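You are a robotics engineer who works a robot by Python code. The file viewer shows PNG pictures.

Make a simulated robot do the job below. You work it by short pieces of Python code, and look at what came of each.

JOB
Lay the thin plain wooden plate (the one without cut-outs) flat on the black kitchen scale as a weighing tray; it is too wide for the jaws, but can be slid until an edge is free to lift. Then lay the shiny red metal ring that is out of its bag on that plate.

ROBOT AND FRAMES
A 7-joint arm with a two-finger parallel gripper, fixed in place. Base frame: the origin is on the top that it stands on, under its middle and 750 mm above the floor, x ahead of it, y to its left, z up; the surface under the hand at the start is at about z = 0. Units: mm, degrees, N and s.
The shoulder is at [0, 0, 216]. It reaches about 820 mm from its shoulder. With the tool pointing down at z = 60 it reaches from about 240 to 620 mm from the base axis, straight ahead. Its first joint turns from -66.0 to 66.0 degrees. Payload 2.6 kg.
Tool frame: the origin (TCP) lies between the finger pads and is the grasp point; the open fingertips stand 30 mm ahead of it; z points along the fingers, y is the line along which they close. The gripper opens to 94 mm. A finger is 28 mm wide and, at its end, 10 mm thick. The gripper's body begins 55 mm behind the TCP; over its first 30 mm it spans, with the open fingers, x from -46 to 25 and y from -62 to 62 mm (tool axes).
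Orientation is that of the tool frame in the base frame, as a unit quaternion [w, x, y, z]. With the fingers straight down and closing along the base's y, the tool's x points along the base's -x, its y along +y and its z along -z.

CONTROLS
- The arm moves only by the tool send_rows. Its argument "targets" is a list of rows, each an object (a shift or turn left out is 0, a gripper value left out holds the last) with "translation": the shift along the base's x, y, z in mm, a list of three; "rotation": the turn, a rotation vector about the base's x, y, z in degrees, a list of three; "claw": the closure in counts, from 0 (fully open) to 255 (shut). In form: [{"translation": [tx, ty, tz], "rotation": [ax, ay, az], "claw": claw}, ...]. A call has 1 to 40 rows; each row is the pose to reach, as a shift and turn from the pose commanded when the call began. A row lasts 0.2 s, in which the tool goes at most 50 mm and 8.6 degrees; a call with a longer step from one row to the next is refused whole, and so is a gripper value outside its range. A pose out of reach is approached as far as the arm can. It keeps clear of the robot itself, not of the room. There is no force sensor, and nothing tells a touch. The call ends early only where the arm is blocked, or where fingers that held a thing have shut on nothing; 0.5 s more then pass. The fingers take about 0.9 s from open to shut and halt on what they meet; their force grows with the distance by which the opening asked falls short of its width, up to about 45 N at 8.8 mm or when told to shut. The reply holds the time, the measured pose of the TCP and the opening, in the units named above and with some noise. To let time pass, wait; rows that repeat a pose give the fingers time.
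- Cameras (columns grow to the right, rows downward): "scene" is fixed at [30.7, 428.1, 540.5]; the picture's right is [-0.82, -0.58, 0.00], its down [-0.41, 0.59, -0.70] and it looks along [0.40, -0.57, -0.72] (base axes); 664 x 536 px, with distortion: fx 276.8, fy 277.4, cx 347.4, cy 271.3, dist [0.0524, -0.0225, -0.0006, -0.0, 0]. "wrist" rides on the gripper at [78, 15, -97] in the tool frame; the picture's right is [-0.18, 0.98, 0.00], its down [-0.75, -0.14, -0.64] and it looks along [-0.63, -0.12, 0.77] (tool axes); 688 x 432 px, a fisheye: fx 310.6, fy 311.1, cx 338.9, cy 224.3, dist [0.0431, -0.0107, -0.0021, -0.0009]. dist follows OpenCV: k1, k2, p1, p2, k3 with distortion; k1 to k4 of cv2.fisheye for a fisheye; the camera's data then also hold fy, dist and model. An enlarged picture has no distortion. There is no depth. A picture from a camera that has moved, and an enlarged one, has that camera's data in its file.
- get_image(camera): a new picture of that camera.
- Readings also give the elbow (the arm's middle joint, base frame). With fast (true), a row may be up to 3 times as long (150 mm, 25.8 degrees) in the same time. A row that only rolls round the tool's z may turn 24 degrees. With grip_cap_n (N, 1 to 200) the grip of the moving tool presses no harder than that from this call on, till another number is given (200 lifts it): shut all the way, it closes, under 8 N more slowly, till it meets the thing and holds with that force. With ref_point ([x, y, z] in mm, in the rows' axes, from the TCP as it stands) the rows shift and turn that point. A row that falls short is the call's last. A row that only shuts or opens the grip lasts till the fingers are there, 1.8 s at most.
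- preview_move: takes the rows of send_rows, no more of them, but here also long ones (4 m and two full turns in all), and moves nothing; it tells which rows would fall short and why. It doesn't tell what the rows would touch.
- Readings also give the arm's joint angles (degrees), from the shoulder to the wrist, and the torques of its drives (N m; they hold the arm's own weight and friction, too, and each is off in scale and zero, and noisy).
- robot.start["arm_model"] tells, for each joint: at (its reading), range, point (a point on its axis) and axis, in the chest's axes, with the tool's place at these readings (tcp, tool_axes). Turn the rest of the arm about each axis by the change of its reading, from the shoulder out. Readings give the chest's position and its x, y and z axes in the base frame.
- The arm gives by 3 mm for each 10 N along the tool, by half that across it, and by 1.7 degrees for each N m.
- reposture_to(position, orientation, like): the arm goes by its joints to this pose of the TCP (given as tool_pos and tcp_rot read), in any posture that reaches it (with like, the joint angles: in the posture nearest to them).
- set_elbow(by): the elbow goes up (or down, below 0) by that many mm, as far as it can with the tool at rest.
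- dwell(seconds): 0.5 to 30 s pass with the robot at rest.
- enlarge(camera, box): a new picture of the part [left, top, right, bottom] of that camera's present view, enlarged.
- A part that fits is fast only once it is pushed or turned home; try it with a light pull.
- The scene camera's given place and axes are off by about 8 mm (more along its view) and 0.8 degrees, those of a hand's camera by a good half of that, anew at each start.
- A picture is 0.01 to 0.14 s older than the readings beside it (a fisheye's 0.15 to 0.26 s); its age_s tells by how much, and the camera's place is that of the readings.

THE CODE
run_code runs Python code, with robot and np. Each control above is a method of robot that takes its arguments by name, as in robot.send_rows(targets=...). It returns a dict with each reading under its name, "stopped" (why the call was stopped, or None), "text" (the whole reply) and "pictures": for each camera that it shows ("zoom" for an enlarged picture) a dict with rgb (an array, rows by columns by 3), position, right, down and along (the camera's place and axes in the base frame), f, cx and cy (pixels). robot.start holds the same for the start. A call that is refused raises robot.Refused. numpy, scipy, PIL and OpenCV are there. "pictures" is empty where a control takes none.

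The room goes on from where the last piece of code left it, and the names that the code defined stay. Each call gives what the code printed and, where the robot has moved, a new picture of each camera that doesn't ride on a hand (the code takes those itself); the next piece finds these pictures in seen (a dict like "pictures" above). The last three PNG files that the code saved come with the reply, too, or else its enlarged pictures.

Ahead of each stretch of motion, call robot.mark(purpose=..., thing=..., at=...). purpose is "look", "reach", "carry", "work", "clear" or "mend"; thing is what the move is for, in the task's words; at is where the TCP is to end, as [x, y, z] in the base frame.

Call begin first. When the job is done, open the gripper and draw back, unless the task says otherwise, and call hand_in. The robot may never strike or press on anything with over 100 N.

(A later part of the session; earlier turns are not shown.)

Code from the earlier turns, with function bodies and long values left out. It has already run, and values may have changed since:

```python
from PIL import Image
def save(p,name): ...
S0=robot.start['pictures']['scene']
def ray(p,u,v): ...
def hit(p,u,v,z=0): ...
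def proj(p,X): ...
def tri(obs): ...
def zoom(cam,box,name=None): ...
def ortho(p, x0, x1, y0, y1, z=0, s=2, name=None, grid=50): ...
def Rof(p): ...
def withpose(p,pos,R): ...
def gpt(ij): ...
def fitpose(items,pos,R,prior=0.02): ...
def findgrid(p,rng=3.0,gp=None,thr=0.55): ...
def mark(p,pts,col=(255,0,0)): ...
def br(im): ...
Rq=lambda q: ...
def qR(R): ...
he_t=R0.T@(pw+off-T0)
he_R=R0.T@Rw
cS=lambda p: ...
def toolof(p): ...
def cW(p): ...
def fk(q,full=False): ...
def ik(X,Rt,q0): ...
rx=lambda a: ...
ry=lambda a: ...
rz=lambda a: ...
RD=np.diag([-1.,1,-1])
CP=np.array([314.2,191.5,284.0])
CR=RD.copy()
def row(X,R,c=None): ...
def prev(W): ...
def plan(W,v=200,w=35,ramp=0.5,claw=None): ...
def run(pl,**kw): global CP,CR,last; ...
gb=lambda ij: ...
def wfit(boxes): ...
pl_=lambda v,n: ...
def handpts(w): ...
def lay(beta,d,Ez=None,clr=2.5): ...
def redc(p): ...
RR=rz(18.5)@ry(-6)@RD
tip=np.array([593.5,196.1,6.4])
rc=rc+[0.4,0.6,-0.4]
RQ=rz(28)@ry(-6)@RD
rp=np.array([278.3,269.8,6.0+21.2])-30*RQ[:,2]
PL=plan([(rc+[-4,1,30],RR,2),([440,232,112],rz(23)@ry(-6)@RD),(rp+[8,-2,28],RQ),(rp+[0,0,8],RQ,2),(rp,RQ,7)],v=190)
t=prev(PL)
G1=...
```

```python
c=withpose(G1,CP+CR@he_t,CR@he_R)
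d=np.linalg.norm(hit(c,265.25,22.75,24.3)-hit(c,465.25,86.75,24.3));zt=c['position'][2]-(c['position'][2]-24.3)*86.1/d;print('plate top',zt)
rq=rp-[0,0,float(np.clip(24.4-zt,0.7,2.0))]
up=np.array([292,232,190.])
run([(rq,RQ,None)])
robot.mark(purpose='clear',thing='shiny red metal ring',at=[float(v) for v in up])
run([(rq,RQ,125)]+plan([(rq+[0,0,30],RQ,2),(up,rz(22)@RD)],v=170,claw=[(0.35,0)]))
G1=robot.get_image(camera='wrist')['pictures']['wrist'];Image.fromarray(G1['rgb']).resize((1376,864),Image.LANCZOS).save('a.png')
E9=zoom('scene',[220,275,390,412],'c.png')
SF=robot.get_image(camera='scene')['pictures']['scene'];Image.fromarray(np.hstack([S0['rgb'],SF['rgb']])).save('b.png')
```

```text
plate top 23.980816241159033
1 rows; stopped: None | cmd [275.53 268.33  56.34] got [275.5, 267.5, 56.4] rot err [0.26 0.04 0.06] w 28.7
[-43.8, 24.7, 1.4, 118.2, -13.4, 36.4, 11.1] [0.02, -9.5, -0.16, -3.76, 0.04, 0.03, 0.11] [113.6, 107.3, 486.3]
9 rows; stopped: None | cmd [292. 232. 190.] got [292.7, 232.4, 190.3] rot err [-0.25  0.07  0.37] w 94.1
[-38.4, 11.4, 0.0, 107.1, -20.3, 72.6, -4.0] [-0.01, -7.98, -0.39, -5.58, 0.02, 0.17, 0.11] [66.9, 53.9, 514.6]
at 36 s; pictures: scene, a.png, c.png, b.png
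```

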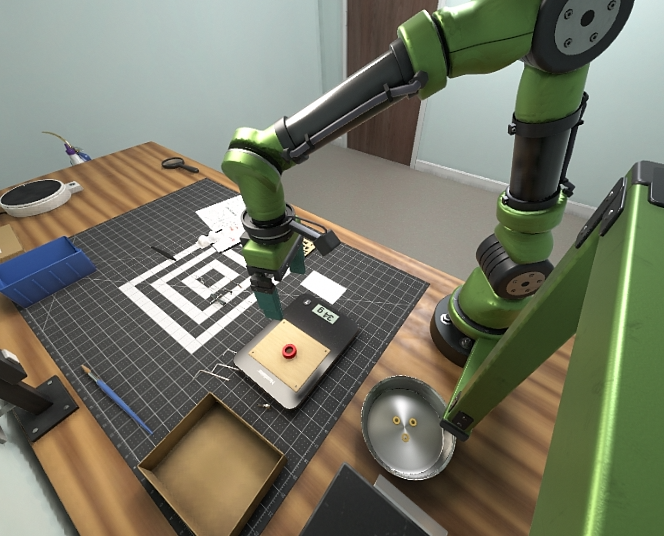

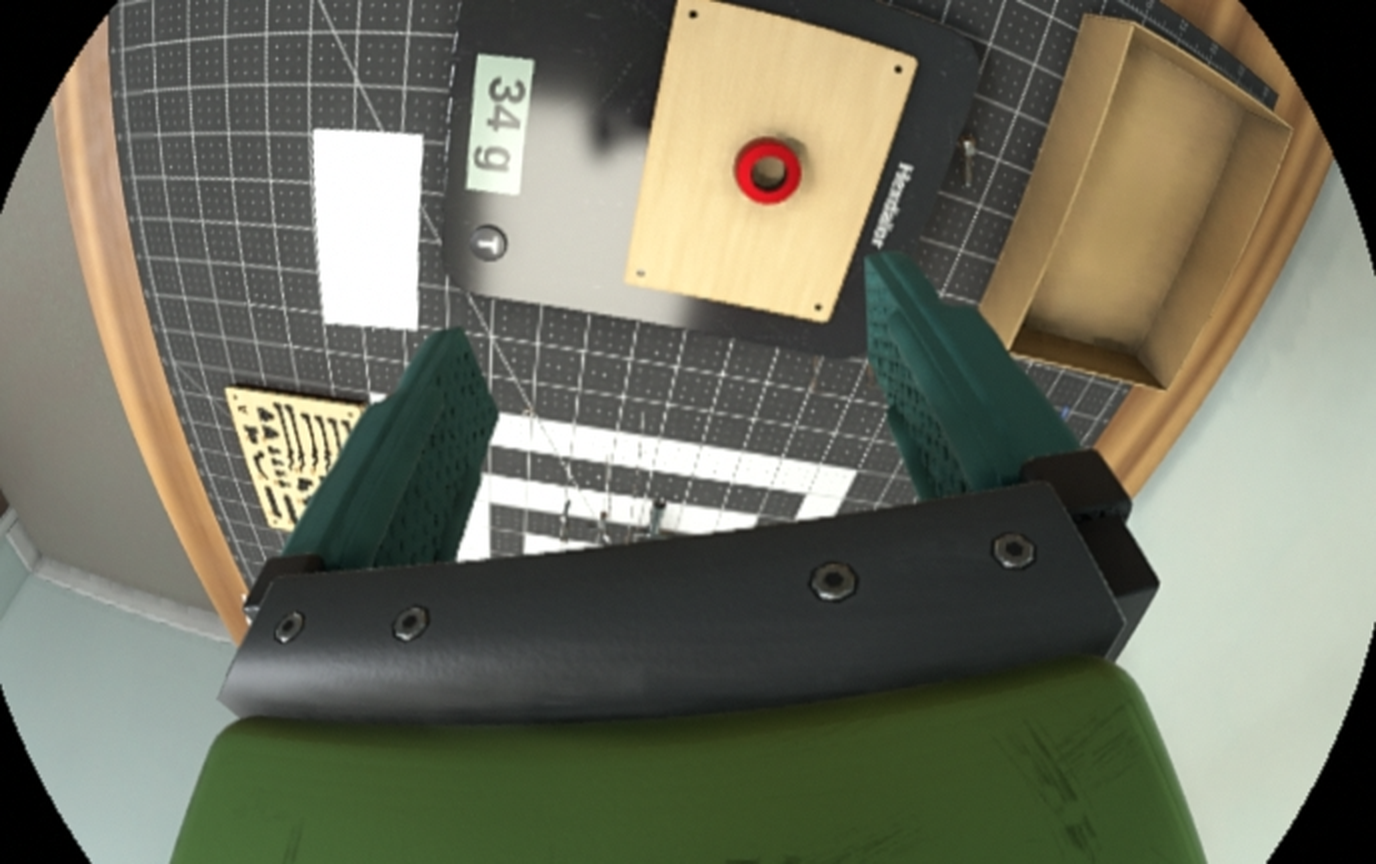

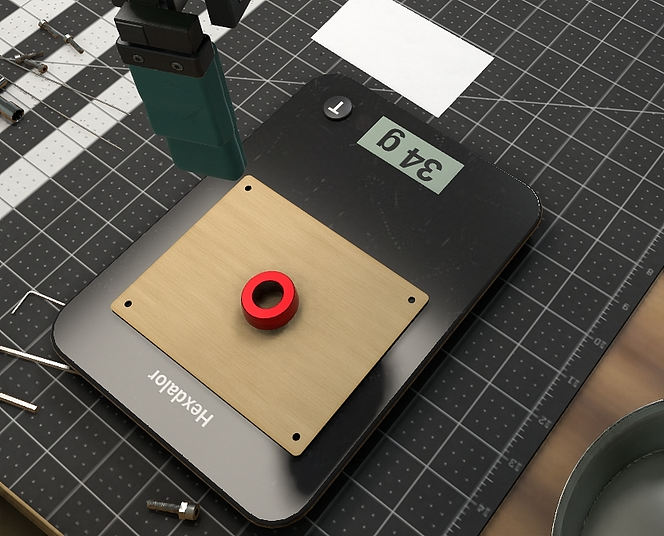

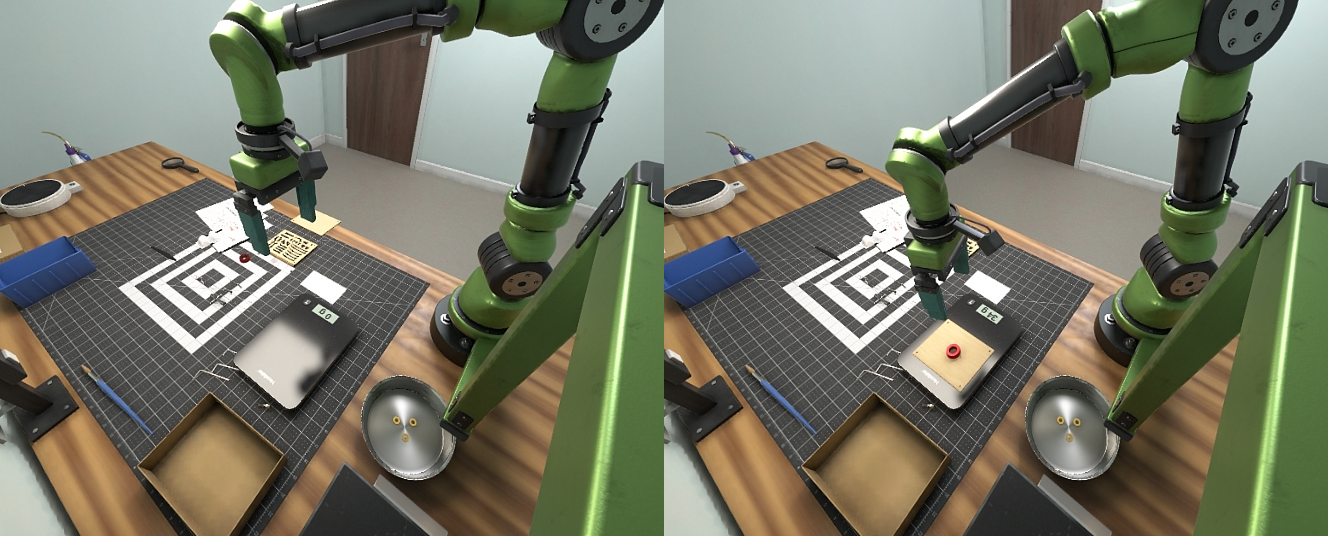

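Request:
hand_in()

```text
Handed in.
```

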